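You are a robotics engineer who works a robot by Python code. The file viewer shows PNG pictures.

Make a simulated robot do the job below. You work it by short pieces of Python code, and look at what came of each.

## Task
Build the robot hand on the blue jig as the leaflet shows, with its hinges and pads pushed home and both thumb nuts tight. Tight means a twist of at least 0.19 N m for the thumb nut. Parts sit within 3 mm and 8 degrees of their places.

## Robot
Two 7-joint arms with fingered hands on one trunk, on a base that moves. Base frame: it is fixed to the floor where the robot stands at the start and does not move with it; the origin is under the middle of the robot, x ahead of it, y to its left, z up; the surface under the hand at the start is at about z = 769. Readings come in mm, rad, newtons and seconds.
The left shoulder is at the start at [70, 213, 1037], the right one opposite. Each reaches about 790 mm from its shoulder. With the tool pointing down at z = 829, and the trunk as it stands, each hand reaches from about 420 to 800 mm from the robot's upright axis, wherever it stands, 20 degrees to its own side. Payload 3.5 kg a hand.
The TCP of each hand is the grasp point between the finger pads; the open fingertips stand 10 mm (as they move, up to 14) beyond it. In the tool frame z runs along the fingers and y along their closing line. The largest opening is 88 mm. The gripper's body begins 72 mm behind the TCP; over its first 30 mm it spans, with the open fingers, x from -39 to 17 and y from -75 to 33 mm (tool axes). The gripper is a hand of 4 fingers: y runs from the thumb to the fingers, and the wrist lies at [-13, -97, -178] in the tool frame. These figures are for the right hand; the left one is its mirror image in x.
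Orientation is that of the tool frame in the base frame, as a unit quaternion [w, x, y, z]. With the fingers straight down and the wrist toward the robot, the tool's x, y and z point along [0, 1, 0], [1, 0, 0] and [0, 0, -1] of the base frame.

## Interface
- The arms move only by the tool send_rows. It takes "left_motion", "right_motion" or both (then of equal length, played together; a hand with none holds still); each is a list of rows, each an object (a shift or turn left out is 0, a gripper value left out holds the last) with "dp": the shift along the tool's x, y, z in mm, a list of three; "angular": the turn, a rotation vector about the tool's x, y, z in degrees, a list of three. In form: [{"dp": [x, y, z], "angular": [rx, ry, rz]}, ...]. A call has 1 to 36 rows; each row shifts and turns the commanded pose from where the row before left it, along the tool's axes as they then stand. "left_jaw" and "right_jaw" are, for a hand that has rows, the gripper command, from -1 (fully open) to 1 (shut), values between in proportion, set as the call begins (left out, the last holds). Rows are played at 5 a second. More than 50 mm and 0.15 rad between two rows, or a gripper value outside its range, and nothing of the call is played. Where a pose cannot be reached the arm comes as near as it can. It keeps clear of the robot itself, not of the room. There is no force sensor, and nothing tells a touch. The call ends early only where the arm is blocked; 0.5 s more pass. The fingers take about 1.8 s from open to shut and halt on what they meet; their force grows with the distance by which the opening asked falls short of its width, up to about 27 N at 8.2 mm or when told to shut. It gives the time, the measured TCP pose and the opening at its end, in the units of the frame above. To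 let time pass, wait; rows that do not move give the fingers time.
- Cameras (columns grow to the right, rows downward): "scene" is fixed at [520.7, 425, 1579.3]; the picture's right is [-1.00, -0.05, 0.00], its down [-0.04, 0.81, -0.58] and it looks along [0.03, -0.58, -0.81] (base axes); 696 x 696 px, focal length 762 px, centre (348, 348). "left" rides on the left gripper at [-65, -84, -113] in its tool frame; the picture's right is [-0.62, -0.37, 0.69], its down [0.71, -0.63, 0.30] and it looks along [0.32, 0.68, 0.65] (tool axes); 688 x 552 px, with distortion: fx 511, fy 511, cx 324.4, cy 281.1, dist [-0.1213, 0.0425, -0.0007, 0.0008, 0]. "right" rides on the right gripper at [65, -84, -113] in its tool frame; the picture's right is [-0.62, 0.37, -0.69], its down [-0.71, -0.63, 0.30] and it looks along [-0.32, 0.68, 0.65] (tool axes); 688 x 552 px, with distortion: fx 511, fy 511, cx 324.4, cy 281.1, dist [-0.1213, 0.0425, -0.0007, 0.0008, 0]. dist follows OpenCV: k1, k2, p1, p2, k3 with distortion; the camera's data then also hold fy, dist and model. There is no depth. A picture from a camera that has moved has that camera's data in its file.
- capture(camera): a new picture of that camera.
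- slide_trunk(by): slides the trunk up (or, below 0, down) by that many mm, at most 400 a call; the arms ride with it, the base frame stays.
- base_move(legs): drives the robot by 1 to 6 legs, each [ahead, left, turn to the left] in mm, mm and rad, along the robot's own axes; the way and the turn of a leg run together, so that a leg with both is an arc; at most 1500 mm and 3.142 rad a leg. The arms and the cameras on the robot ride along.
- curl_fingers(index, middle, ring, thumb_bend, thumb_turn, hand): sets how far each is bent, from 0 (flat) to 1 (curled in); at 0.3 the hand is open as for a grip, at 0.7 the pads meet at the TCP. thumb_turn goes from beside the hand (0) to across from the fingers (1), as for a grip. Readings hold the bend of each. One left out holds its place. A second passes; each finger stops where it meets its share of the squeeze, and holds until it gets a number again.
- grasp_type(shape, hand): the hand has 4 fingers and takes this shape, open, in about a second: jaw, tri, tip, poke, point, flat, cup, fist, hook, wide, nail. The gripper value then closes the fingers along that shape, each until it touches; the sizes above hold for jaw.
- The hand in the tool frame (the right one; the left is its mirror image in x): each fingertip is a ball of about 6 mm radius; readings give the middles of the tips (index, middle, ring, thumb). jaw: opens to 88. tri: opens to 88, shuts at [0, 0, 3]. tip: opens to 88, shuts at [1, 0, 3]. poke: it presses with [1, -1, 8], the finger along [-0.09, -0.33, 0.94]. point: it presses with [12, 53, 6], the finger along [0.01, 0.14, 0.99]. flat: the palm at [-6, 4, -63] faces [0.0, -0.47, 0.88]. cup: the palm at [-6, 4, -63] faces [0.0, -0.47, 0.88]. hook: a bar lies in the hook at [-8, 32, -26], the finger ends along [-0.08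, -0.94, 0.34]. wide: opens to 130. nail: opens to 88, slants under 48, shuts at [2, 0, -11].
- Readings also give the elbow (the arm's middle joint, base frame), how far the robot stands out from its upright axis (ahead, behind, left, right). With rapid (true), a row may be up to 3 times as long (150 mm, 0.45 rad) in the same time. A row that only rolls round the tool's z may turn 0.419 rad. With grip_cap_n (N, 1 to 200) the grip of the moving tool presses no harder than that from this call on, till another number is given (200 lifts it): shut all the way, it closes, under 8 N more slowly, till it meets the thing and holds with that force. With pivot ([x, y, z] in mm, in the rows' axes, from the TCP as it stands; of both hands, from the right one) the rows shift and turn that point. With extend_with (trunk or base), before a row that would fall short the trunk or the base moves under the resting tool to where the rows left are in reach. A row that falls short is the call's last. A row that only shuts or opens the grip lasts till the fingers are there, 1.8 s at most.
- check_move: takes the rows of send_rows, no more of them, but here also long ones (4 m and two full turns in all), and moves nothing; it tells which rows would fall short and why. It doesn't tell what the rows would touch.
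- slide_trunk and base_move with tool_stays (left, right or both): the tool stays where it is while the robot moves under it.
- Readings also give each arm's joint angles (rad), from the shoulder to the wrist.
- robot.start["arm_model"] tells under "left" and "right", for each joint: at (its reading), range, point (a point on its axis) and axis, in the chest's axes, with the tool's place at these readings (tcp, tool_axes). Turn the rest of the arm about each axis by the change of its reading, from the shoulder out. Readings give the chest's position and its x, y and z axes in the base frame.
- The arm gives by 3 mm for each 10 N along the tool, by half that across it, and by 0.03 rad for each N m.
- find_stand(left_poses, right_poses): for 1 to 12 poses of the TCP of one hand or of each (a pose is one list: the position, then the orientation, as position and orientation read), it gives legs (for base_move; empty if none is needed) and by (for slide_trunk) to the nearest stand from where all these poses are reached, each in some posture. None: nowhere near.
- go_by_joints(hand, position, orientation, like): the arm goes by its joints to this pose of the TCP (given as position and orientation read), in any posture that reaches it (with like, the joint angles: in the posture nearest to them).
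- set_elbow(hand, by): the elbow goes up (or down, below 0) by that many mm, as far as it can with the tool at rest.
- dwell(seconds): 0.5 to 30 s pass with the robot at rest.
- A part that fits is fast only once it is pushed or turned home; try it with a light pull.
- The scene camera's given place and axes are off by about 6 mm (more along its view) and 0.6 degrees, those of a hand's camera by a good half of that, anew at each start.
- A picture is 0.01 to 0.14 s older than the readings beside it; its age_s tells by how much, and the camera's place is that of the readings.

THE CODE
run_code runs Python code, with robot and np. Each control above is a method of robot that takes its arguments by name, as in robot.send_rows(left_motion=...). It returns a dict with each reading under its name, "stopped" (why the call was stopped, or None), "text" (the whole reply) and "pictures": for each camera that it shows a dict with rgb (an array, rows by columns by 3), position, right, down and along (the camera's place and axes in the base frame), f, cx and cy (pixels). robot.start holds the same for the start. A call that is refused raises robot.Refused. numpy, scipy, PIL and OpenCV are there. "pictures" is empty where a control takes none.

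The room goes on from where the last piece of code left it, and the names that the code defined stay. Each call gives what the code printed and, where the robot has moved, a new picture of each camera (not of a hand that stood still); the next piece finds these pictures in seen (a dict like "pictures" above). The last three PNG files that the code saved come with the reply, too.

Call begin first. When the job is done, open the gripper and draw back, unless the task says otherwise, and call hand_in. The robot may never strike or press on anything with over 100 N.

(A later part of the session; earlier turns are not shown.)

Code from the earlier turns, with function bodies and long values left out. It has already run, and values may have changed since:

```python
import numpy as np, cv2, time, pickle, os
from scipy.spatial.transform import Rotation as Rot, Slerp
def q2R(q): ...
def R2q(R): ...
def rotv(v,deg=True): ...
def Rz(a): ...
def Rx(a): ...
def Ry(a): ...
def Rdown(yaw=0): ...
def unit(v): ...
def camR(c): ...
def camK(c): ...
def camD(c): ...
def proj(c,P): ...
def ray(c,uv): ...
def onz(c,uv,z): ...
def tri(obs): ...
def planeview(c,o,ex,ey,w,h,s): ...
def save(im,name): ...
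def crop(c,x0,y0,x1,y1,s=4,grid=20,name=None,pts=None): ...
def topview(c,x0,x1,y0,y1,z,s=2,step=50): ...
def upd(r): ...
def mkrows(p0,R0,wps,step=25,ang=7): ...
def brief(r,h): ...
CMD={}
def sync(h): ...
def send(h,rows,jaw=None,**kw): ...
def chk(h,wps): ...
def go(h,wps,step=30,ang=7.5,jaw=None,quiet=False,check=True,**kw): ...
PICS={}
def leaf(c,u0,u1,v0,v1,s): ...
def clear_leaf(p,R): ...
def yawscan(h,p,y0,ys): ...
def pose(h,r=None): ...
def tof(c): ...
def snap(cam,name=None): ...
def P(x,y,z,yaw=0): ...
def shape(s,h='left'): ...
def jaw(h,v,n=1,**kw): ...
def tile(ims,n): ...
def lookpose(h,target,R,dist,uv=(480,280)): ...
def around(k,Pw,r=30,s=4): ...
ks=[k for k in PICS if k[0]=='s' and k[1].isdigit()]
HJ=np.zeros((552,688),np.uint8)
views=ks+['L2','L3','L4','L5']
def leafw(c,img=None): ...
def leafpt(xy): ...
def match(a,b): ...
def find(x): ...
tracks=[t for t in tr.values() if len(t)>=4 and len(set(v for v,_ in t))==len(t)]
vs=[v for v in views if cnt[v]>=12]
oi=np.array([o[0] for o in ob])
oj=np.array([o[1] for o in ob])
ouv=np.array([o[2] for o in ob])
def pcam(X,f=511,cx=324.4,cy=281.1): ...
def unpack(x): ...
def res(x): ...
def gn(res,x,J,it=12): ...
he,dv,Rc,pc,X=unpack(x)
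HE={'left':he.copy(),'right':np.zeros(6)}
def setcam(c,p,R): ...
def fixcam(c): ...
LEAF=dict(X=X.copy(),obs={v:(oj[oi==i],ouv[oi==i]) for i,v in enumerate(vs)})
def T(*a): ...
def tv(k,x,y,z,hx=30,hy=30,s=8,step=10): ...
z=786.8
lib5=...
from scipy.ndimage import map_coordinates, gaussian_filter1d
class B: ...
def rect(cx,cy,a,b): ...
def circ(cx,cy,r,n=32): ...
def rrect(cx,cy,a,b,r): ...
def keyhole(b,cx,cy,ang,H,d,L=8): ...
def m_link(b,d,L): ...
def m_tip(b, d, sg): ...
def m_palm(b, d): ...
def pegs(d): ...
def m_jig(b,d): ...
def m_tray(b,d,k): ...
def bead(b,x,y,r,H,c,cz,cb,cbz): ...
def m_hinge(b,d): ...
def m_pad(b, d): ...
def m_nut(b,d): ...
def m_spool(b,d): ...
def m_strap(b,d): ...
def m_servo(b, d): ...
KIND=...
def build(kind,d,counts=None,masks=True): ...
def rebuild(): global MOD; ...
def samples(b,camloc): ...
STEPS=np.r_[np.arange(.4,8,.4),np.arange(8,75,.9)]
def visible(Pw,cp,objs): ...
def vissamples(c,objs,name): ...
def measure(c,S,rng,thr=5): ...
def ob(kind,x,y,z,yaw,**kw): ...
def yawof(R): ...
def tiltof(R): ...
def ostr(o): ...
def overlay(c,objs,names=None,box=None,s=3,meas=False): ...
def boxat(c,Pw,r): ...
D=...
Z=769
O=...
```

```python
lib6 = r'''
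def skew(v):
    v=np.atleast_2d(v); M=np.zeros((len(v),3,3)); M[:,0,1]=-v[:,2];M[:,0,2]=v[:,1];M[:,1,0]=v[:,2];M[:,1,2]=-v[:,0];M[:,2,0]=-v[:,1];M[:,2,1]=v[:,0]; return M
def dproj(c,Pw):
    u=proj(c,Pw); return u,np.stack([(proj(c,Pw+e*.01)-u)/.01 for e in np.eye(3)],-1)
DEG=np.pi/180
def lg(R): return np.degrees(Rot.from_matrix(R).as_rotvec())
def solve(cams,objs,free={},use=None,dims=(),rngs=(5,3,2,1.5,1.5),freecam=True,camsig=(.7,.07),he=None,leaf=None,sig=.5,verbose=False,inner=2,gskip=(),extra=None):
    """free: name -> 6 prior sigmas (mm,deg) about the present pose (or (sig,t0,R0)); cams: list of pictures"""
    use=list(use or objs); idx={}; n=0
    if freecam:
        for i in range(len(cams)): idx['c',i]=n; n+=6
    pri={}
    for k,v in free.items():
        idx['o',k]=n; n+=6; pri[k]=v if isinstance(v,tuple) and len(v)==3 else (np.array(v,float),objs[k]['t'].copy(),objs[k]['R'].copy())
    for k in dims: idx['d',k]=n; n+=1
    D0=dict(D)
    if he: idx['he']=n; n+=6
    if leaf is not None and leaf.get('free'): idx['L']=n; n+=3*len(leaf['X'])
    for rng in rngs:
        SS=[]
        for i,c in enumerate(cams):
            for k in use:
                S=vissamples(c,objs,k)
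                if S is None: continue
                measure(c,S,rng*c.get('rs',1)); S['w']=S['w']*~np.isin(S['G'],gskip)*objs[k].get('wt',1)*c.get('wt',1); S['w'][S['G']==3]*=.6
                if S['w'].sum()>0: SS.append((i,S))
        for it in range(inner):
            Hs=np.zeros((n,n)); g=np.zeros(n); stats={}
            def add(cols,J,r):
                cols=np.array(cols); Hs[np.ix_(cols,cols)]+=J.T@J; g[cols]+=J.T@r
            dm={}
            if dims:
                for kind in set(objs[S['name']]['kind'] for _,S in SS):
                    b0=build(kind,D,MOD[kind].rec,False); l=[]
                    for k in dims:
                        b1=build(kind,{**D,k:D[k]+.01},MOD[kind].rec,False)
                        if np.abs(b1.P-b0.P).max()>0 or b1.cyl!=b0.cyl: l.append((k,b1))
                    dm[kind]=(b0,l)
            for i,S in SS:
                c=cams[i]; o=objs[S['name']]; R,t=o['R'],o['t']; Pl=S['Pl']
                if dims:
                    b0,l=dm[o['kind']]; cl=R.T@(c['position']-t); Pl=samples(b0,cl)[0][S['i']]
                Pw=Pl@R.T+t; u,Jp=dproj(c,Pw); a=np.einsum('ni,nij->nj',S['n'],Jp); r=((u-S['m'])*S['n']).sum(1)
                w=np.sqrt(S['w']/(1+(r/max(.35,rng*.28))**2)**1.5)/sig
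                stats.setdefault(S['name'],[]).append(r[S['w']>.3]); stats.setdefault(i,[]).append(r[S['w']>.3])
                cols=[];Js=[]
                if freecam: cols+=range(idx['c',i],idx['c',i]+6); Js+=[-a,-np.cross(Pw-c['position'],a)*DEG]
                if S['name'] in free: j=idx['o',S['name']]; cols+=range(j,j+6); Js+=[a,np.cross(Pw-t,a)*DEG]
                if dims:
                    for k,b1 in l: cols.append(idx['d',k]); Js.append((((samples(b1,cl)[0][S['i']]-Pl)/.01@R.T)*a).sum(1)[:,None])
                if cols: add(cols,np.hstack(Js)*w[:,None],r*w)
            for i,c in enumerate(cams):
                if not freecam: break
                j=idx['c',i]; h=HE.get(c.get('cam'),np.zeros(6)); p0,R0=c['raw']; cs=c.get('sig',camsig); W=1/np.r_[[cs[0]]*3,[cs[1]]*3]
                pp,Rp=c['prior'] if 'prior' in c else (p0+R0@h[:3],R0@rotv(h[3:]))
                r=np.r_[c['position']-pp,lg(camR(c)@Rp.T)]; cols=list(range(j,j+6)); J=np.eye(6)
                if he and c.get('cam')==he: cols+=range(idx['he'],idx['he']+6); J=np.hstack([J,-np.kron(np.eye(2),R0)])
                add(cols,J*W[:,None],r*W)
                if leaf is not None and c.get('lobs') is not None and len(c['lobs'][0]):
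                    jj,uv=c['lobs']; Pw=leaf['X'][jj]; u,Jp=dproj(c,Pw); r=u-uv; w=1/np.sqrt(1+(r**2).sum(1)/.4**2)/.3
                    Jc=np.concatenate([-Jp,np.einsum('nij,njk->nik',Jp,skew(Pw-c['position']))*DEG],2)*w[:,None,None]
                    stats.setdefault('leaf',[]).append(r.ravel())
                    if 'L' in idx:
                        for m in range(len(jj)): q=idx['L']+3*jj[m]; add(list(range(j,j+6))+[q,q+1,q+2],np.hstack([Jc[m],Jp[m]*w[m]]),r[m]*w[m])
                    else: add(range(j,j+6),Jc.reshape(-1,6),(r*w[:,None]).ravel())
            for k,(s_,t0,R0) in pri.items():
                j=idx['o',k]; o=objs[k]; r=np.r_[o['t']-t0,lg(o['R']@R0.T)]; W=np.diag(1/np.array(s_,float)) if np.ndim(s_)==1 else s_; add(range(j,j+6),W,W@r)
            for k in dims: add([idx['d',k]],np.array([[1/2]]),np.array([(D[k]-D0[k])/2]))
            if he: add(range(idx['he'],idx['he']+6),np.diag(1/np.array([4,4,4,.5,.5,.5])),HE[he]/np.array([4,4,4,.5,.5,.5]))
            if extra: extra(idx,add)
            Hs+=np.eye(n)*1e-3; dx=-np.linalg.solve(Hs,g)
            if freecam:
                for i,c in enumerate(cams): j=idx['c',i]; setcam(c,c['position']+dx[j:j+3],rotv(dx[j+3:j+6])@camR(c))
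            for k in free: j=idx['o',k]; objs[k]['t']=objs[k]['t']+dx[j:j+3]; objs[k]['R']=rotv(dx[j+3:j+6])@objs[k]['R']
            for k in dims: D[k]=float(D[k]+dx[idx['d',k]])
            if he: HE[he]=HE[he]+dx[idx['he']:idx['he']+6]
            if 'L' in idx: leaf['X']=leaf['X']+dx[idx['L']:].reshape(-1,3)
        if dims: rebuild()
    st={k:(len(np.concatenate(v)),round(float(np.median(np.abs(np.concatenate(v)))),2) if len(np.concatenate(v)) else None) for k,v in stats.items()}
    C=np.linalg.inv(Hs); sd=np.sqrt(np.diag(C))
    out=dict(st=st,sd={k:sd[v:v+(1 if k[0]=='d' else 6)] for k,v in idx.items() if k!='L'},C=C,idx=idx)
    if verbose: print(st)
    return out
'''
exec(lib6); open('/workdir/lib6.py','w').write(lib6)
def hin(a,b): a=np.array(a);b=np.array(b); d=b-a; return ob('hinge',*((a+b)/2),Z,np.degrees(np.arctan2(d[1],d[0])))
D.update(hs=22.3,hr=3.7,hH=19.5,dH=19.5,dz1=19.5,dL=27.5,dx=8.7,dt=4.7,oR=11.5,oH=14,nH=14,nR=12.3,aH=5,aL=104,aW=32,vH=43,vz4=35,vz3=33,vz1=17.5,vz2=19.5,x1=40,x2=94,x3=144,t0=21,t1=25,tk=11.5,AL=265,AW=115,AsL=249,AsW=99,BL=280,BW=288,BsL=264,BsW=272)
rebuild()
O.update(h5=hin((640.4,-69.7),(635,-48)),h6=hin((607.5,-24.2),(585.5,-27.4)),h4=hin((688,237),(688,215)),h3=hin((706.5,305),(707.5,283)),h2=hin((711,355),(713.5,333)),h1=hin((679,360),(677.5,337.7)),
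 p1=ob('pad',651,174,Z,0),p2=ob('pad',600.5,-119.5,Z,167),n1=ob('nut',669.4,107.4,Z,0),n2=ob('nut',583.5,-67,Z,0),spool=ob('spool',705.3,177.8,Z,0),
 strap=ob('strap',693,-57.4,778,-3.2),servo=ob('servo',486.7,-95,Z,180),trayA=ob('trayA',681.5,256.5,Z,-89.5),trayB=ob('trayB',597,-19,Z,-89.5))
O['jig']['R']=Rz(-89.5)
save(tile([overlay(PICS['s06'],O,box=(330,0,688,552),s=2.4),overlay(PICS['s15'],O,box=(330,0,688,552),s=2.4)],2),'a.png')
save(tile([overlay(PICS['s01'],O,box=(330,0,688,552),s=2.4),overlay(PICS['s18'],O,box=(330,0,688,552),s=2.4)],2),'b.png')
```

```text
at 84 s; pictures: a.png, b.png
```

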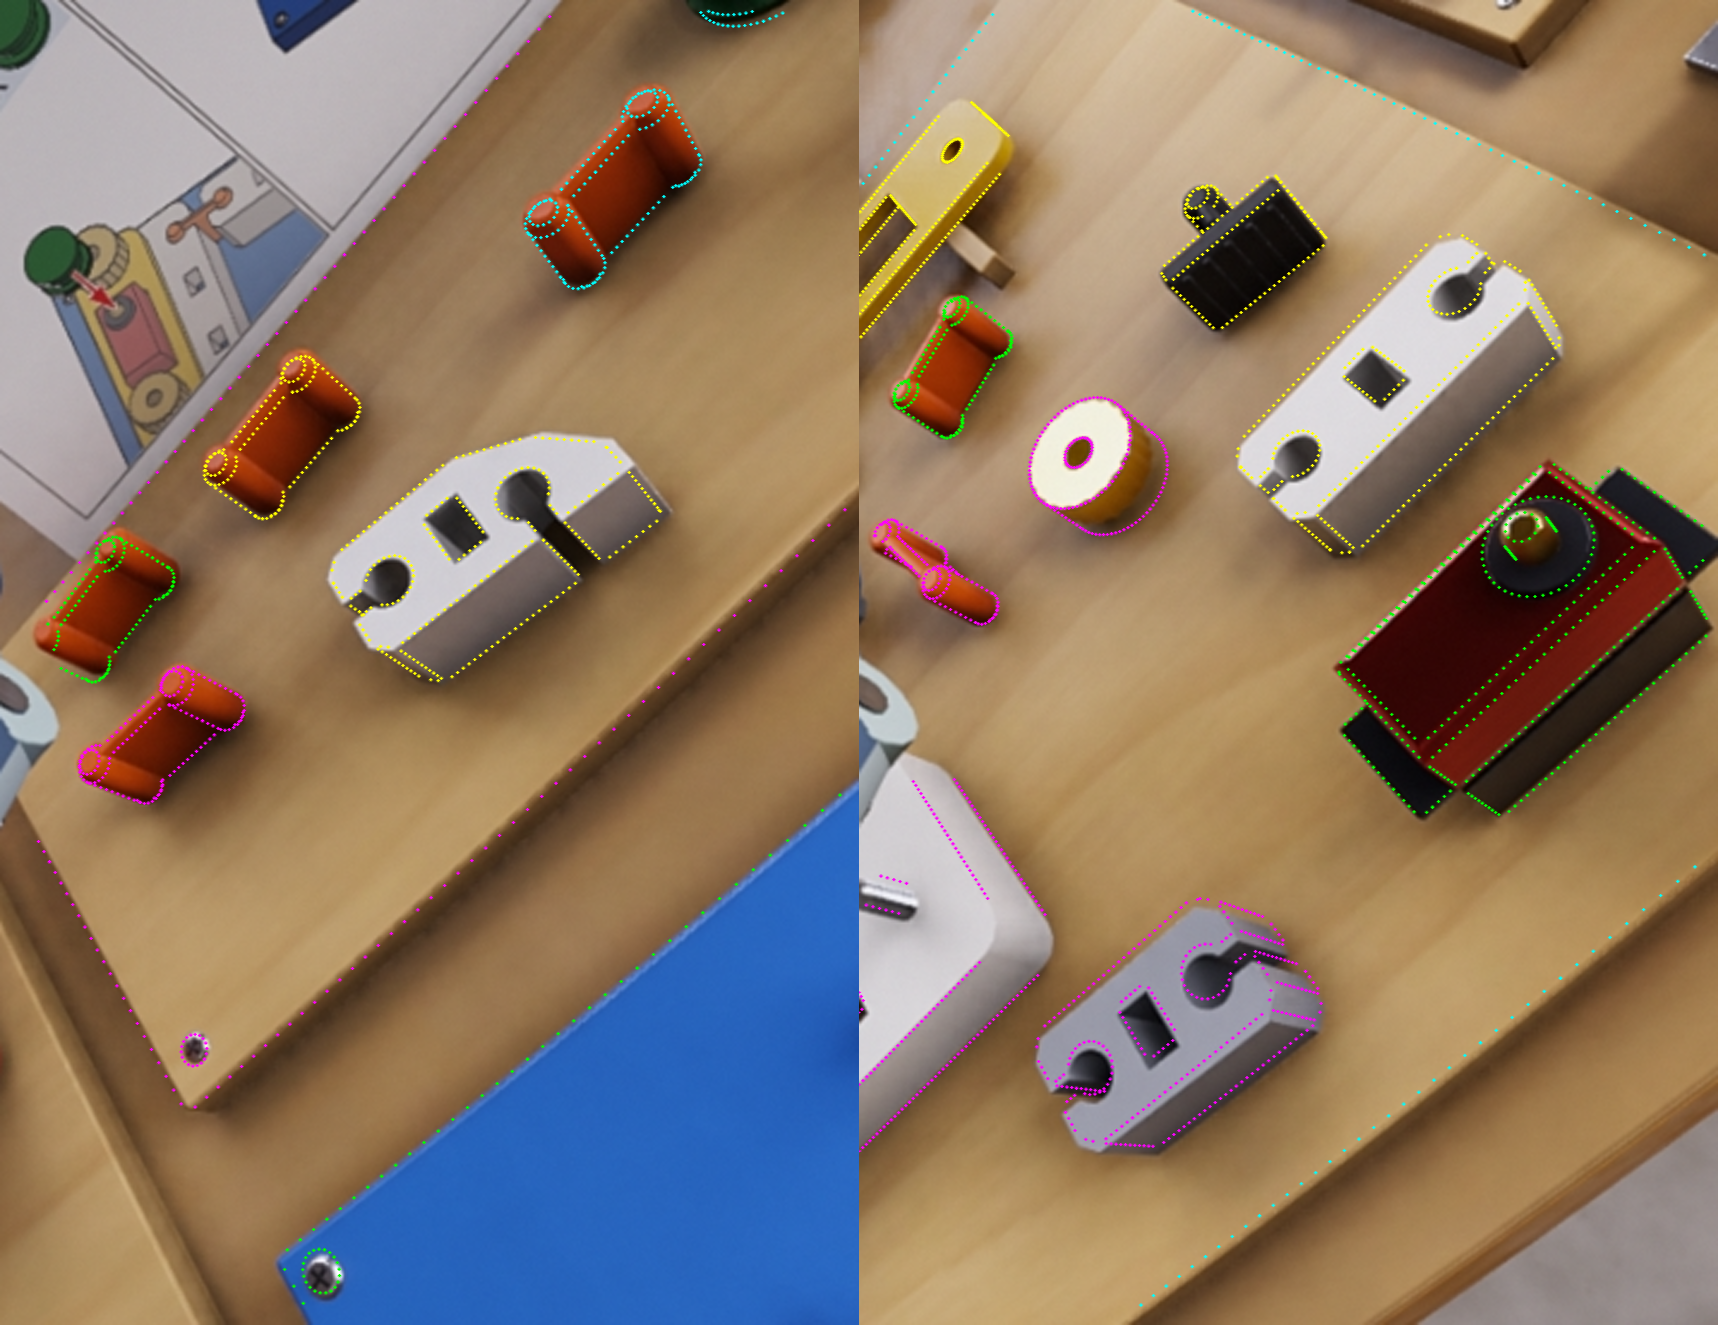

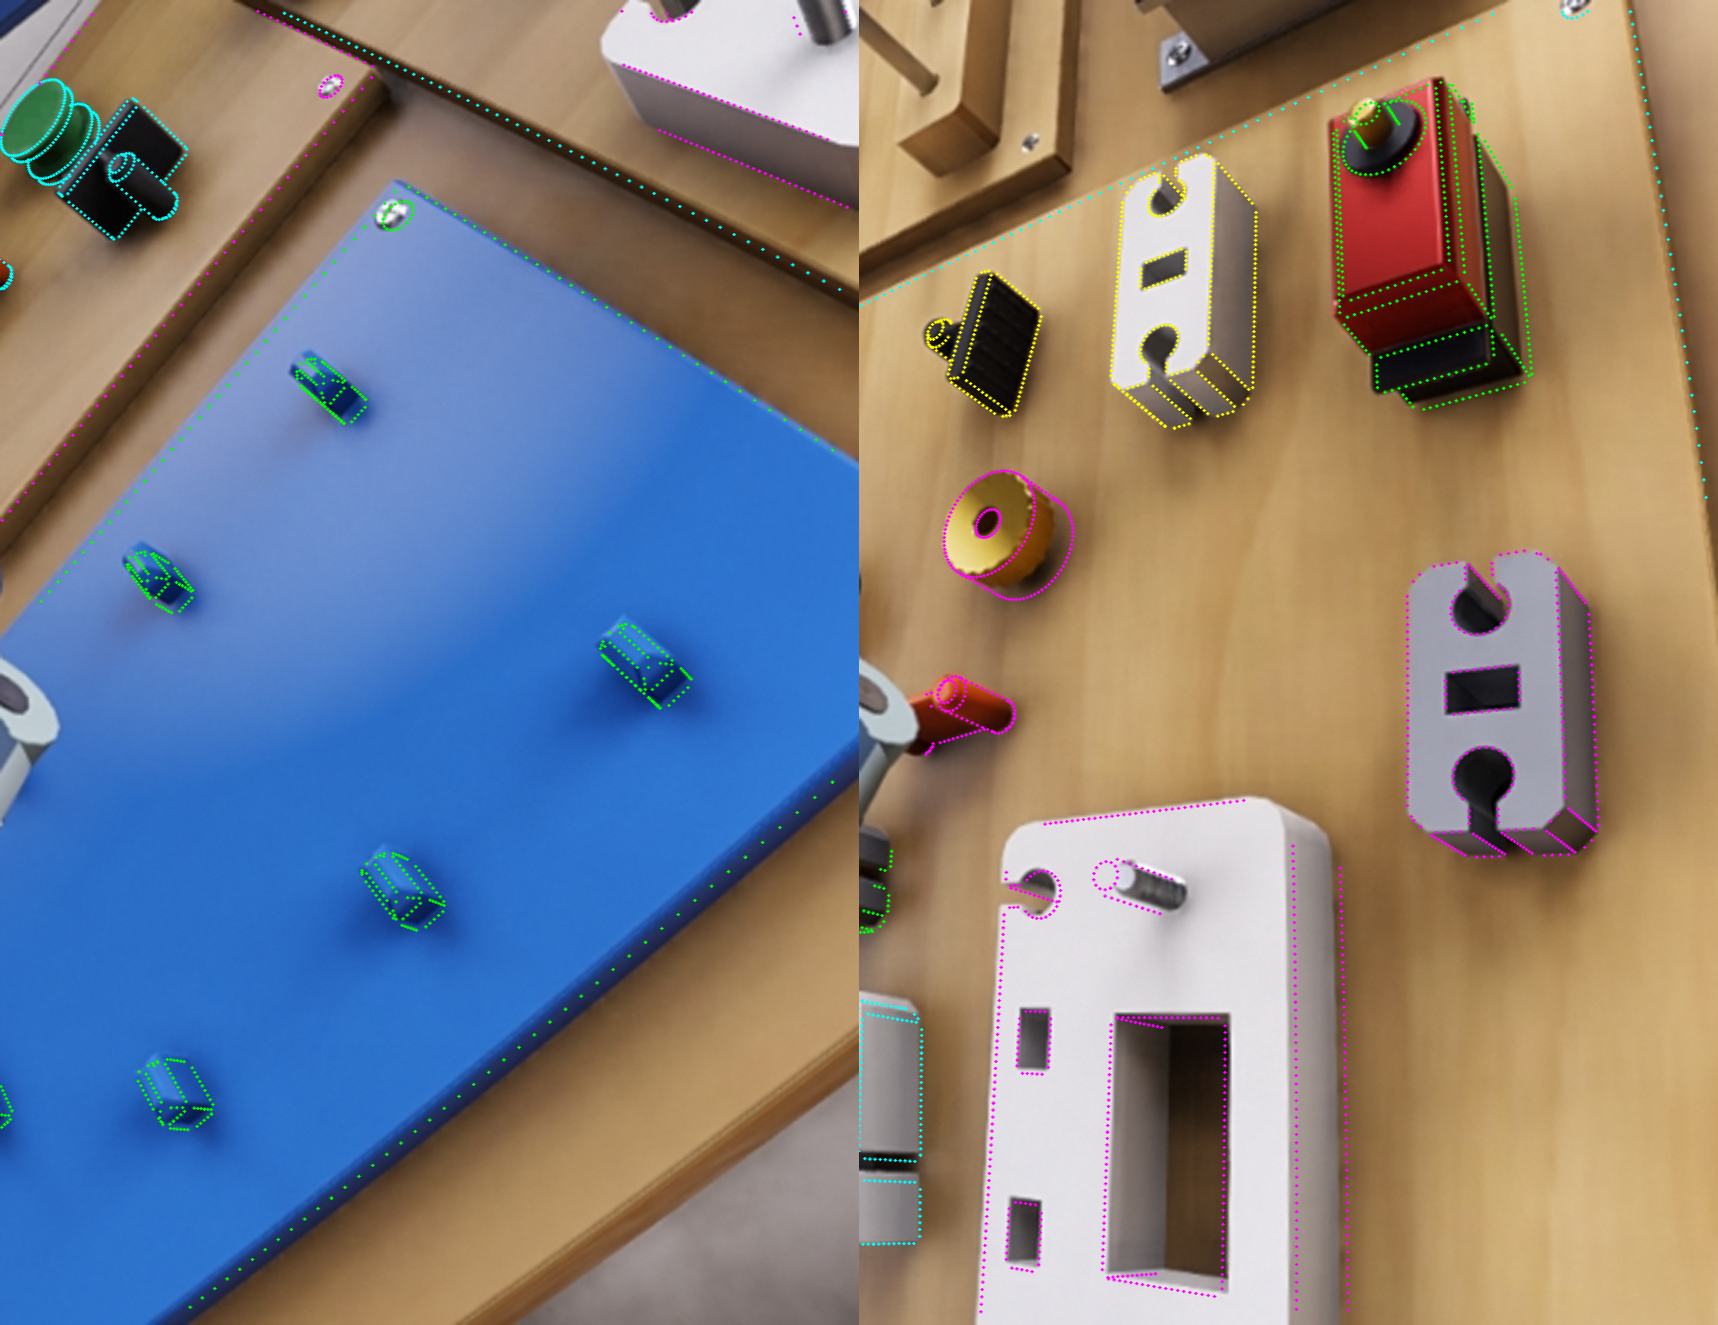

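```python
rs=np.random.RandomState(0)
sel=np.sort(rs.choice(len(LEAF['X']),260,replace=False,p=(lambda w:w/w.sum())(np.array([len(t) for t in tracks],float)**2)))
LF=dict(X=LEAF['X'][sel].copy(),free=True); mp={j:i for i,j in enumerate(sel)}
for v in views:
    if v in LEAF['obs']:
        jj,uv=LEAF['obs'][v]; k=np.isin(jj,sel); PICS[v]['lobs']=(np.array([mp[j] for j in jj[k]],int),uv[k])
CV=[PICS[v] for v in views]
D.update(nH=10,sh=16,gh1=8,gh2=13,vz4=36,vz3=33,vH=44); rebuild()
for k in ('n1','n2'): O[k]['t'][2]=773
FL=[5,5,1.,.01,.01,5]
fr={k:FL for k in O}; fr['strap']=[5,5,3,.01,.01,5]
t0=time.time()
out=solve(CV,O,fr,rngs=(7,5,4),he='left',leaf=LF,verbose=True,inner=2); print(time.time()-t0,HE)
for k in O: print(k,ostr(O[k]))
```

```text
{'jig': (7893, 0.84), 0: (1309, 0.64), 'tipF': (3308, 0.46), 'h4': (1701, 0.47), 'h3': (1329, 0.51), 'h2': (1024, 0.56), 'h1': (1389, 0.56), 'trayA': (3015, 0.4), 1: (1501, 0.53), 'palm': (5736, 0.22), 'p1': (1883, 0.48), 'spool': (1742, 0.86), 'trayB': (2569, 0.31), 2: (2162, 0.46), 'tipN': (3055, 0.35), 'w1': (3255, 0.16), 'n1': (2289, 0.48), 3: (3692, 0.41), 'g1': (2753, 0.14), 'g2': (1184, 0.13), 'w2': (1546, 0.17), 'h5': (1093, 0.46), 'h6': (1654, 0.6), 'p2': (1111, 0.48), 'n2': (1461, 1.37), 'strap': (3771, 0.53), 4: (2900, 0.41), 'servo': (1093, 0.59), 5: (1049, 0.59), 6: (1355, 0.58), 7: (1343, 0.56), 8: (1104, 0.71), 9: (1782, 0.59), 10: (1897, 0.61), 11: (1209, 0.62), 12: (2124, 0.27), 13: (2237, 0.23), 14: (2697, 0.3), 15: (2148, 0.42), 16: (2400, 0.34), 17: (2475, 0.27), 18: (2691, 0.31), 19: (2452, 0.25), 20: (2261, 0.39), 21: (3794, 0.34), 22: (3762, 0.31), 23: (1316, 0.49), 24: (1166, 0.5), 25: (1604, 0.39), 26: (1424, 0.43), 'leaf': (3336, 0.08)}
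10.720658779144287 {'left': array([-1.79, -1.41,  6.45, -0.42, -0.23, -0.09]), 'right': array([0., 0., 0., 0., 0., 0.])}
jig [523.6  324.6  770.67] yaw -89.48 tilt [ 0.   -0.03]
palm [557.99  56.16 769.13] yaw 2.67 tilt [-0. -0.]
tipN [608.95  55.93 768.94] yaw 97.73 tilt [-0.02 -0.01]
tipF [658.18 284.82 768.68] yaw -98.58 tilt [ 0.01 -0.01]
g1 [634.71   8.54 769.01] yaw 4.42 tilt [-0.    0.01]
g2 [481.49 -14.18 769.1 ] yaw 88.55 tilt [0. 0.]
w1 [682.44  49.06 769.01] yaw -21.44 tilt [-0.  0.]
w2 [ 539.26 -112.04  769.03] yaw 88.60 tilt [-0. -0.]
h5 [638.58 -58.53 769.09] yaw 104.28 tilt [0. 0.]
h6 [596.88 -25.43 769.08] yaw -171.00 tilt [0.01 0.01]
h4 [688.39 225.79 768.96] yaw -90.16 tilt [0.   0.01]
h3 [707.52 293.4  769.08] yaw -85.33 tilt [0.   0.01]
h2 [712.34 342.13 768.85] yaw -82.97 tilt [0. 0.]
h1 [678.11 348.62 769.  ] yaw -92.16 tilt [0.   0.01]
p1 [651.19 174.62 769.3 ] yaw 0.13 tilt [0.   0.01]
p2 [ 600.64 -119.15  769.32] yaw 166.70 tilt [0. 0.]
n1 [669.89 107.39 772.69] yaw -0.20 tilt [ 0. -0.]
n2 [583.89 -67.13 773.17] yaw -7.74 tilt [-0. -0.]
spool [707.03 177.97 767.02] yaw 9.08 tilt [ 0. -0.]
strap [693.11 -57.25 777.82] yaw -2.97 tilt [-0.   -0.08]
servo [486.82 -95.22 769.78] yaw 179.81 tilt [-0. -0.]
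trayA [682.33 256.69 768.61] yaw -89.49 tilt [-0.03  0.09]
trayB [597.33 -19.97 769.3 ] yaw -89.31 tilt [ 0.02 -0.02]
at 84 s; pictures: none, as the robot has not moved
```

```python
D.update(oH=17); rebuild(); O['spool']['t'][2]=769
dl=[k for k in D if k not in ('jT','jb','tb','dz0','vz1')]
fr={k:[5,5,.3,.003,.003,5] for k in O}; fr['strap']=[5,5,3,.003,.003,5]; fr['jig']=fr['n1']=fr['n2']=[5,5,2,.003,.003,5]
for k in O:
    O[k]['R']=Rz(yawof(O[k]['R']))
    if fr[k][2]==.3: O[k]['t'][2]=769.05
out=solve(CV,O,fr,rngs=(5,4,3,3,2,2,1.5,1.5),he='left',leaf=LF,dims=dl,verbose=True,inner=2); print(HE)
for k in O: print(k,ostr(O[k]))
print({k:round(v,2) for k,v in D.items()})
def ovat(k,Pw,r=22,size=430,objs=None,names=None):
    c=PICS[k] if isinstance(k,str) else k; b=boxat(c,Pw,r); s=size/(b[2]-b[0]); return overlay(c,objs or O,names,b,s)
def oc(n,dz=9): return O[n]['t']+[0,0,dz]
def J(x,y,z=0): return O['jig']['t']+O['jig']['R']@np.array([x,y,z],float)
save(tile([ovat('s00',J(0,16,5),12),ovat('s03',J(40,-42,5),12),ovat('s09',J(40,-42,5),12),ovat('s02',J(40,-42,5),12),ovat('s06',oc('h4')),ovat('s17',oc('h6')),ovat('s07',oc('p1')),ovat('s07',oc('spool')),ovat('s07',oc('n1',5)),ovat('s15',oc('servo',22),35),ovat('s18',oc('servo',22),35),ovat('s14',oc('palm',22)+[-26,-40,0])],4),'a.png')
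```

```text
{'jig': (7338, 0.21), 0: (1288, 0.19), 'tipF': (3291, 0.11), 'h3': (1248, 0.21), 'h2': (966, 0.23), 'h1': (1288, 0.23), 'trayA': (2872, 0.16), 1: (1495, 0.16), 'palm': (5878, 0.09), 'h4': (1647, 0.21), 'p1': (1753, 0.26), 'spool': (2608, 0.15), 'trayB': (2470, 0.12), 2: (2079, 0.17), 'tipN': (3088, 0.09), 'w1': (3159, 0.11), 'n1': (2245, 0.29), 3: (3612, 0.19), 'g1': (2664, 0.11), 'g2': (1166, 0.13), 'w2': (1520, 0.13), 'h5': (1063, 0.27), 'h6': (1597, 0.26), 'p2': (1048, 0.32), 'n2': (1422, 0.24), 'strap': (3776, 0.09), 4: (2848, 0.19), 'servo': (1006, 0.22), 5: (1045, 0.15), 6: (1386, 0.2), 7: (1357, 0.19), 8: (1037, 0.2), 9: (1659, 0.16), 10: (1869, 0.17), 11: (1256, 0.19), 12: (2054, 0.13), 13: (2200, 0.11), 14: (2661, 0.11), 15: (2191, 0.13), 16: (2362, 0.12), 17: (2427, 0.14), 18: (2689, 0.13), 19: (2477, 0.11), 20: (2250, 0.11), 21: (3675, 0.14), 22: (3562, 0.13), 23: (1351, 0.16), 24: (1202, 0.21), 25: (1624, 0.13), 26: (1457, 0.13), 'leaf': (3336, 0.06)}
{'left': array([-1.18, -1.4 ,  6.43, -0.39, -0.32, -0.08]), 'right': array([0., 0., 0., 0., 0., 0.])}
jig [523.31 323.67 771.98] yaw -89.40 tilt [-0.  0.]
palm [557.86  56.14 769.11] yaw 2.63 tilt [ 0. -0.]
tipN [608.65  56.45 769.12] yaw 97.97 tilt [-0. -0.]
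tipF [657.83 284.19 769.1 ] yaw -99.16 tilt [ 0. -0.]
g1 [634.62   8.42 769.09] yaw 4.38 tilt [0. 0.]
g2 [481.21 -14.13 769.04] yaw 88.48 tilt [0. 0.]
w1 [682.46  48.93 769.14] yaw -21.45 tilt [-0.  0.]
w2 [ 538.88 -112.01  768.98] yaw 88.48 tilt [-0. -0.]
h5 [638.4  -58.63 768.74] yaw 104.49 tilt [0. 0.]
h6 [596.6  -25.48 768.67] yaw -171.17 tilt [-0.  0.]
h4 [688.33 225.58 768.86] yaw -90.81 tilt [0. 0.]
h3 [707.39 293.23 768.85] yaw -85.98 tilt [0. 0.]
h2 [712.12 341.93 768.82] yaw -83.75 tilt [-0.  0.]
h1 [677.9 348.4 768.8] yaw -93.19 tilt [0. 0.]
p1 [650.76 174.46 768.89] yaw 0.18 tilt [0. 0.]
p2 [ 600.58 -119.38  768.78] yaw 166.06 tilt [0. 0.]
n1 [669.75 107.25 774.17] yaw -2.24 tilt [ 0. -0.]
n2 [583.62 -67.17 774.1 ] yaw -15.19 tilt [-0.  0.]
spool [707.   177.74 769.16] yaw 9.10 tilt [0. 0.]
strap [693.2  -57.45 778.2 ] yaw -3.05 tilt [ 0. -0.]
servo [486.51 -95.18 770.39] yaw 179.71 tilt [-0. -0.]
trayA [681.79 255.95 769.27] yaw -89.34 tilt [0. 0.]
trayB [596.98 -19.97 769.08] yaw -89.38 tilt [-0. -0.]
{'H': 17.81, 'W': 22.04, 'ch': 3.03, 'ke': 8.03, 'kd': 8.45, 'sw': 3.97, 'pa': 6.46, 'pb': 10.49, 'L1': 52.11, 'L2': 42.01, 't0': 22.04, 't1': 25.97, 'tk': 11.03, 'tky': 8.02, 'ty1': -4.98, 'tx2': 19.1, 'ty2': 3.99, 'tx3': 6.1, 'PW': 56.05, 'PL': 110.14, 'row': 42.04, 'pp': 16.01, 'sx': 28.02, 'pka': 20.92, 'pkb': 40.93, 'sy': 40.01, 'sr': 2.83, 'sh': 15.07, 'x1': 41.07, 'x2': 94.14, 'x3': 143.16, 'ga': 5.81, 'gb': 9.89, 'gta': 2.28, 'gtb': 6.31, 'gh1': 8.52, 'gh2': 10.91, 'jx': 61.21, 'jL': 243.73, 'jW': 139.72, 'jb': 0.5, 'jT': 8, 'jsL': 230.67, 'jsW': 126.99, 'jsr': 2.95, 'AL': 263.58, 'AW': 114.11, 'AsL': 248.06, 'AsW': 99.35, 'BL': 279.75, 'BW': 289.98, 'BsL': 263.95, 'BsW': 275.34, 'tb': 0.5, 'tsr': 2.3, 'hs': 21.93, 'hr': 3.91, 'hH': 20.32, 'hw': 1.65,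 'hc': 1.39, 'hcz': 1.81, 'hwz': 0.06, 'dH': 20.19, 'dx': 9.37, 'dt': 4.32, 'dL': 27.54, 'dz0': 0, 'dz1': 20.1, 'nH': 8.68, 'nR': 11.96, 'nr': 3.37, 'oH': 11.83, 'oR': 11.79, 'ot': 0.01, 'aH': 4.54, 'aW': 33.87, 'aL': 103.85, 'aa': 21.32, 'ab': 41.28, 'ar': 3.41, 'va': 19.84, 'vb': 40.04, 'vz1': 17.5, 'vz2': 17.96, 'vz3': 32.17, 'vz4': 33.43, 'vc': 1.43, 'vea': 19.43, 'veb': 54.01, 'vy': 10.0, 'vd': 1.19, 'vR': 6.99, 'vr': 3.02, 'vH': 42.86}
at 84 s; pictures: a.png
```

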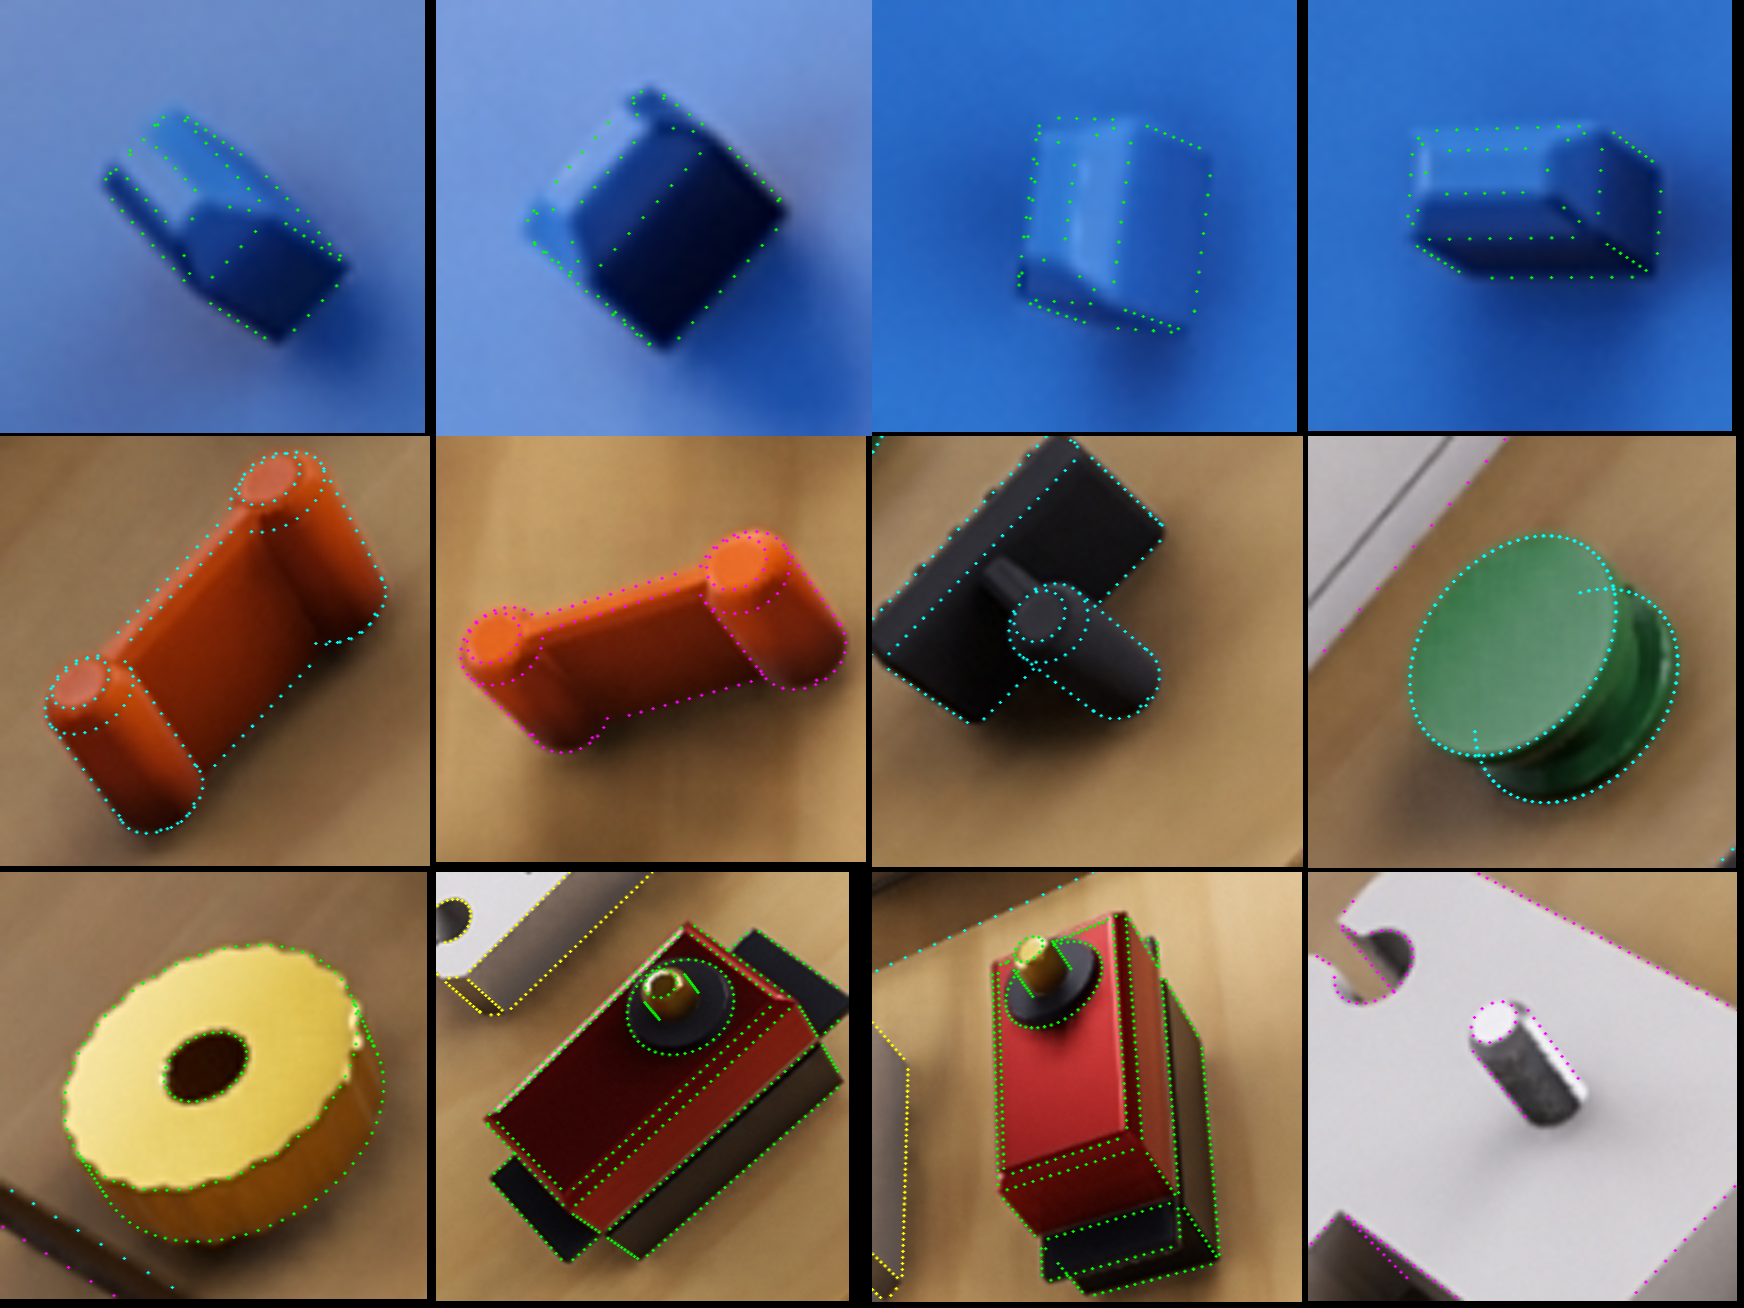

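```python
D.update(hw=2.8,hwz=.3,ot=2); rebuild()
# nominal mount (mean over readings)
Ms=[];ts=[]
for v in ks:
    c=PICS[v]; p,R=pose('left',c['reading']); Ms.append(R.T@c['raw'][1]); ts.append(R.T@(c['raw'][0]-p))
Mn=Rot.from_matrix(Ms).mean().as_matrix(); print(np.mean(ts,0),Mn.T.round(4))
NOM={'left':(np.array([-65,-84.3,-112.7]),Mn)}
NOM['right']=(NOM['left'][0]*[-1,1,1],np.diag([-1,1,1.])@Mn@np.diag([-1,1,1.]))
print(NOM['right'][1].T)
def mount(h):
    t,M=NOM[h]; return t+M@HE[h][:3],M@rotv(HE[h][3:])
def toolof(c):
    t,M=mount(c['cam']); R=camR(c)@M.T; return c['position']-R@t,R
print('mount',mount('left')[0])
E=[]
for v in ks:
    c=PICS[v]; p,R=toolof(c); pc_,Rc_=c['cmd']['left']; pm,Rm=pose('left',c['reading']); h=HE['left']; p0,R0=c['raw']
    E.append(np.r_[p-pc_,lg(R@Rc_.T),p-pm,lg(R@Rm.T),c['position']-p0-R0@h[:3],lg(camR(c)@(R0@rotv(h[3:])).T)]); print(v,E[-1])
print(np.mean(E,0)); print(np.std(E,0))
def dump():
    pickle.dump(dict(D=D,O=O,HE=HE,NOM=NOM,CMD=CMD),open('/workdir/state.pkl','wb'))
dump()
```

```text
[ -64.78  -84.39 -112.64] [[-0.62 -0.37  0.69]
 [ 0.71 -0.63  0.3 ]
 [ 0.32  0.68  0.65]]
[[-0.62  0.37 -0.69]
 [-0.71 -0.63  0.3 ]
 [-0.32  0.68  0.65]]
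mount [ -63.18  -78.59 -109.74]
s00 [-0.66  2.99 -0.43 -0.02  0.12  0.36 -0.54  1.45 -0.06 -0.02  0.12 -0.1  -0.51  0.47  0.23 -0.03  0.04 -0.05]
s01 [-1.32  0.7  -1.92  0.01  0.05  0.37  0.94 -0.34 -0.85  0.01  0.05 -0.09 -0.72 -0.9  -0.69  0.1  -0.03 -0.01]
s02 [-1.24  1.47 -0.21  0.17 -0.04  0.08 -1.43  1.08  0.38 -0.05  0.1   0.02 -0.54  0.13 -0.24  0.04  0.01  0.03]
s03 [-0.72  1.77 -0.4   0.24 -0.16  0.11 -1.45  0.71  0.27 -0.02  0.03  0.03  0.01 -0.94  0.04  0.02  0.02  0.03]
s04 [-1.26  1.17 -0.79  0.23  0.05  0.23 -0.95  1.05 -0.42  0.    0.01  0.04  0.35  0.63  0.16  0.04  0.06 -0.01]
s06 [-0.35  0.55  0.46  0.12 -0.22  0.31  1.02  0.66 -0.98 -0.1   0.07  0.01  0.95 -0.81 -1.35 -0.05  0.04  0.02]
s07 [ 1.6   3.47 -0.2   0.24 -0.26  0.19  0.5   0.59  1.36  0.12 -0.04 -0.11  0.38  0.39  0.2   0.03 -0.   -0.06]
s08 [ 1.72  0.1   1.51 -0.17 -0.11  0.19  0.29  0.59 -0.9  -0.02 -0.03  0.08  0.14  0.69 -1.37 -0.07  0.08 -0.02]
s09 [-0.46 -1.87 -1.73 -0.13 -0.08  0.25  0.53  1.    0.1   0.01  0.01 -0.07  0.32 -0.74  0.21  0.04  0.01  0.  ]
s10 [-0.35  0.19 -0.5  -0.3  -0.18  0.2  -0.77  0.95  0.95 -0.03 -0.19  0.21  0.33  0.3   0.53 -0.   -0.06  0.12]
s11 [-0.28  1.23  0.19  0.15 -0.16  0.22 -0.2   0.55 -0.31  0.    0.06 -0.02 -1.32  0.52  0.33  0.    0.03  0.02]
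s12 [ 0.69  1.93 -2.54 -0.25  0.15  0.01  0.4   0.42 -0.88  0.04  0.03  0.02 -0.07 -0.04  0.59 -0.03 -0.04  0.01]
s13 [ 1.75 -1.98 -3.09  0.01  0.13 -0.06 -0.55 -0.21 -0.32  0.1   0.07  0.05  0.15 -1.08 -0.23 -0.03 -0.06 -0.14]
s14 [ 1.49  1.98 -0.07  0.04  0.1   0.35  0.6   0.25 -0.11  0.06 -0.06 -0.02  0.02 -0.17  0.6  -0.06 -0.02  0.05]
s15 [-0.31 -0.03 -0.93  0.05  0.12  0.41 -0.21 -0.23 -0.6   0.08 -0.03  0.04  0.17  1.03 -0.06  0.07 -0.07 -0.01]
s16 [ 1.44  2.09 -4.6   0.04  0.08  0.13 -0.55  0.02  0.52 -0.03 -0.01  0.03  0.09 -0.4   0.03  0.04  0.01  0.01]
s17 [ 0.39  1.56  0.31  0.1  -0.2  -0.16 -1.49  0.07 -0.29  0.14 -0.04 -0.11  0.83 -0.86  0.17  0.05  0.01  0.03]
s18 [-0.89  1.01  2.41  0.08  0.16  0.24  0.32  0.13  1.04  0.04 -0.   -0.04 -1.27  0.37  1.15  0.16  0.01  0.06]
s19 [-0.41 -0.69  0.7   0.1  -0.16  0.09 -0.51  0.7   0.63  0.06  0.06  0.01  0.1  -0.02  1.39  0.08 -0.   -0.01]
s20 [ 0.11  1.13 -0.14 -0.26  0.06  0.44  0.89  1.03  0.66  0.11  0.03  0.01 -0.45  0.68  0.43 -0.04 -0.06 -0.03]
s21 [ 1.06  0.81 -0.07  0.1   0.05  0.02  0.44  0.43 -0.58 -0.03 -0.01  0.01 -0.61 -0.86 -0.2  -0.04 -0.11 -0.01]
s22 [-0.1   1.07 -0.95  0.19 -0.16  0.3  -0.94  0.31 -0.76 -0.03  0.07  0.04 -0.38  0.84 -0.37  0.03 -0.07 -0.06]
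s23 [ 0.05  2.81  0.75  0.1   0.    0.34  1.06  1.78  0.11 -0.05 -0.07  0.02  1.49 -0.72 -0.22  0.05  0.08  0.02]
[ 0.08  1.02 -0.53  0.04 -0.03  0.2  -0.11  0.57 -0.05  0.02  0.01  0.   -0.02 -0.06  0.06  0.02 -0.01  0.  ]
[0.98 1.33 1.47 0.16 0.13 0.15 0.81 0.53 0.66 0.06 0.07 0.07 0.64 0.66 0.63 0.05 0.05 0.05]
at 84 s; pictures: none, as the robot has not moved
```

```python
lib7=r'''
def measure(c,S,rng,thr=4):
    if 'fimg' not in c: c['fimg']=cv2.GaussianBlur(c['rgb'].astype(np.float32),(0,0),.55)
    s=np.arange(-rng-1.5,rng+1.51,.25); pr=[]
    for a in (-1,0,1):
        q=(S['uv'][:,None]+S['n'][:,None]*s[None,:,None]+a*S['tg'][:,None]).astype(np.float32)
        pr.append(cv2.remap(c['fimg'],q[...,0],q[...,1],cv2.INTER_CUBIC,borderMode=cv2.BORDER_REPLICATE))
    prof=sum(pr)/3; gt=np.linalg.norm(gaussian_filter1d((pr[2]-pr[0])/2,1.6,axis=1),axis=2)
    g=np.linalg.norm(gaussian_filter1d(prof,1.6,axis=1,order=1,mode='nearest'),axis=2)*4
    pk=np.zeros_like(g,bool); pk[:,1:-1]=(g[:,1:-1]>g[:,:-2])&(g[:,1:-1]>=g[:,2:]); pk&=(abs(s)<=rng)[None]&(g>thr)&(gt<.45*g+1)
    sc=np.where(pk,np.sqrt(g)*np.exp(-.5*(s/(rng*.8))**2),0); j=sc.argmax(1); ar=np.arange(len(j)); ok=sc[ar,j]>0; j=np.clip(j,1,len(s)-2)
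    a,b_,c_=g[ar,j-1],g[ar,j],g[ar,j+1]; off=s[j]+.25*np.clip(.5*(a-c_)/(a-2*b_+c_-1e-9),-1,1)
    S['m']=S['uv']+S['n']*off[:,None]; S['ok']=ok; S['w']=ok*np.minimum(1,b_/25); S['off']=off
    return S
def loc(c,skip=(),rngs=(5,3,2,1.5),**kw):
    objs={k:v for k,v in O.items() if k not in skip}
    out=solve([c],objs,{},rngs=rngs,**kw); c['out']=out
    return toolof(c)
'''
exec(lib7); open('/workdir/lib7.py','w').write(lib7)
shape('jaw'); jaw('left',-1)
def look(name=None,mask=HJ,**kw):
    c=snap('left',name); c['mask']=mask; p,R=loc(c,**kw); pc_,Rc_=CMD['left']
    print('  true-cmd',p-pc_,lg(R@Rc_.T),'true',p,'n',c['out']['st'][0],'sd',c['out']['sd']['c',0][:3]); return c
go('left',P(520,230,830,0)); look()
upd(robot.dwell(seconds=2)); look()
for d in [(0.5,0,0),(0.5,0,0),(0.5,0,0),(-.5,0,0),(-.5,0,0),(-.5,0,0),(0,.5,0),(0,.5,0),(0,-.5,0),(0,-.5,0),(0,0,-3),(0,0,-3),(0,0,-3),(0,0,3),(0,0,3),(0,0,3)]:
    print(d,end=' '); go('left',(CMD['left'][0]+d,CMD['left'][1]),quiet=True,check=False); look()
```

```text
left t 86.6 p [517.65 231.19 831.4 ] err [-2.35  1.19  1.4 ] aerr [-0.03  0.16 -0.04] gap 82.9 stop None
  true-cmd [-1.93  1.83  0.82] [ 0.    0.07 -0.04] true [518.07 231.83 830.82] n (1185, 0.2) sd [0.05 0.08 0.06]
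  true-cmd [-2.02  1.82  1.44] [-0.06  0.08 -0.16] true [517.98 231.82 831.44] n (1186, 0.2) sd [0.05 0.08 0.06]
(0.5, 0, 0)   true-cmd [-1.14  0.9   0.71] [-0.05  0.14  0.31] true [519.36 230.9  830.71] n (1174, 0.19) sd [0.05 0.08 0.06]
(0.5, 0, 0)   true-cmd [-1.01  1.81  0.1 ] [-0.02  0.16  0.33] true [519.99 231.81 830.1 ] n (1147, 0.21) sd [0.05 0.09 0.06]
(0.5, 0, 0)   true-cmd [-0.51  1.66 -0.64] [-0.06  0.15  0.35] true [520.99 231.66 829.36] n (1168, 0.21) sd [0.05 0.08 0.06]
(-0.5, 0, 0)   true-cmd [-0.    1.52 -0.51] [-0.05  0.15  0.35] true [521.   231.52 829.49] n (1164, 0.22) sd [0.05 0.09 0.06]
(-0.5, 0, 0)   true-cmd [ 0.46  1.18 -0.21] [-0.04  0.14  0.34] true [520.96 231.18 829.79] n (1182, 0.21) sd [0.05 0.08 0.06]
(-0.5, 0, 0)   true-cmd [-0.33  1.23  0.07] [-0.06  0.15  0.32] true [519.67 231.23 830.07] n (1179, 0.2) sd [0.05 0.08 0.06]
(0, 0.5, 0)   true-cmd [-0.76  1.45 -0.48] [-0.05  0.14  0.36] true [519.24 231.95 829.52] n (1164, 0.21) sd [0.05 0.09 0.06]
(0, 0.5, 0)   true-cmd [-0.37  1.92 -0.39] [-0.05  0.17  0.34] true [519.63 232.92 829.61] n (1150, 0.21) sd [0.05 0.09 0.06]
(0, -0.5, 0)   true-cmd [-0.87  0.96 -0.25] [-0.08  0.15  0.35] true [519.13 231.46 829.75] n (1160, 0.2) sd [0.05 0.09 0.06]
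(0, -0.5, 0)   true-cmd [-0.82  0.88 -1.1 ] [-0.07  0.15  0.35] true [519.18 230.88 828.9 ] n (1182, 0.2) sd [0.05 0.08 0.06]
(0, 0, -3)   true-cmd [-0.83  0.39 -0.99] [-0.04  0.16  0.35] true [519.17 230.39 826.01] n (1148, 0.22) sd [0.05 0.09 0.06]
(0, 0, -3)   true-cmd [-1.07  1.16 -1.51] [-0.07  0.13  0.33] true [518.93 231.16 822.49] n (1109, 0.2) sd [0.05 0.08 0.06]
(0, 0, -3)   true-cmd [-1.34  0.65 -1.2 ] [-0.1   0.16  0.34] true [518.66 230.65 819.8 ] n (1108, 0.23) sd [0.05 0.08 0.06]
(0, 0, 3)   true-cmd [-1.66  1.43 -0.97] [-0.06  0.12  0.35] true [518.34 231.43 823.03] n (1120, 0.21) sd [0.05 0.08 0.06]
(0, 0, 3)   true-cmd [-0.7   1.54 -0.58] [-0.06  0.13  0.36] true [519.3  231.54 826.42] n (1158, 0.21) sd [0.05 0.08 0.06]
(0, 0, 3)   true-cmd [-0.36  0.1  -1.05] [-0.03  0.16  0.37] true [519.64 230.1  828.95] n (1178, 0.21) sd [0.05 0.08 0.06]
at 97 s; pictures: scene, left
```

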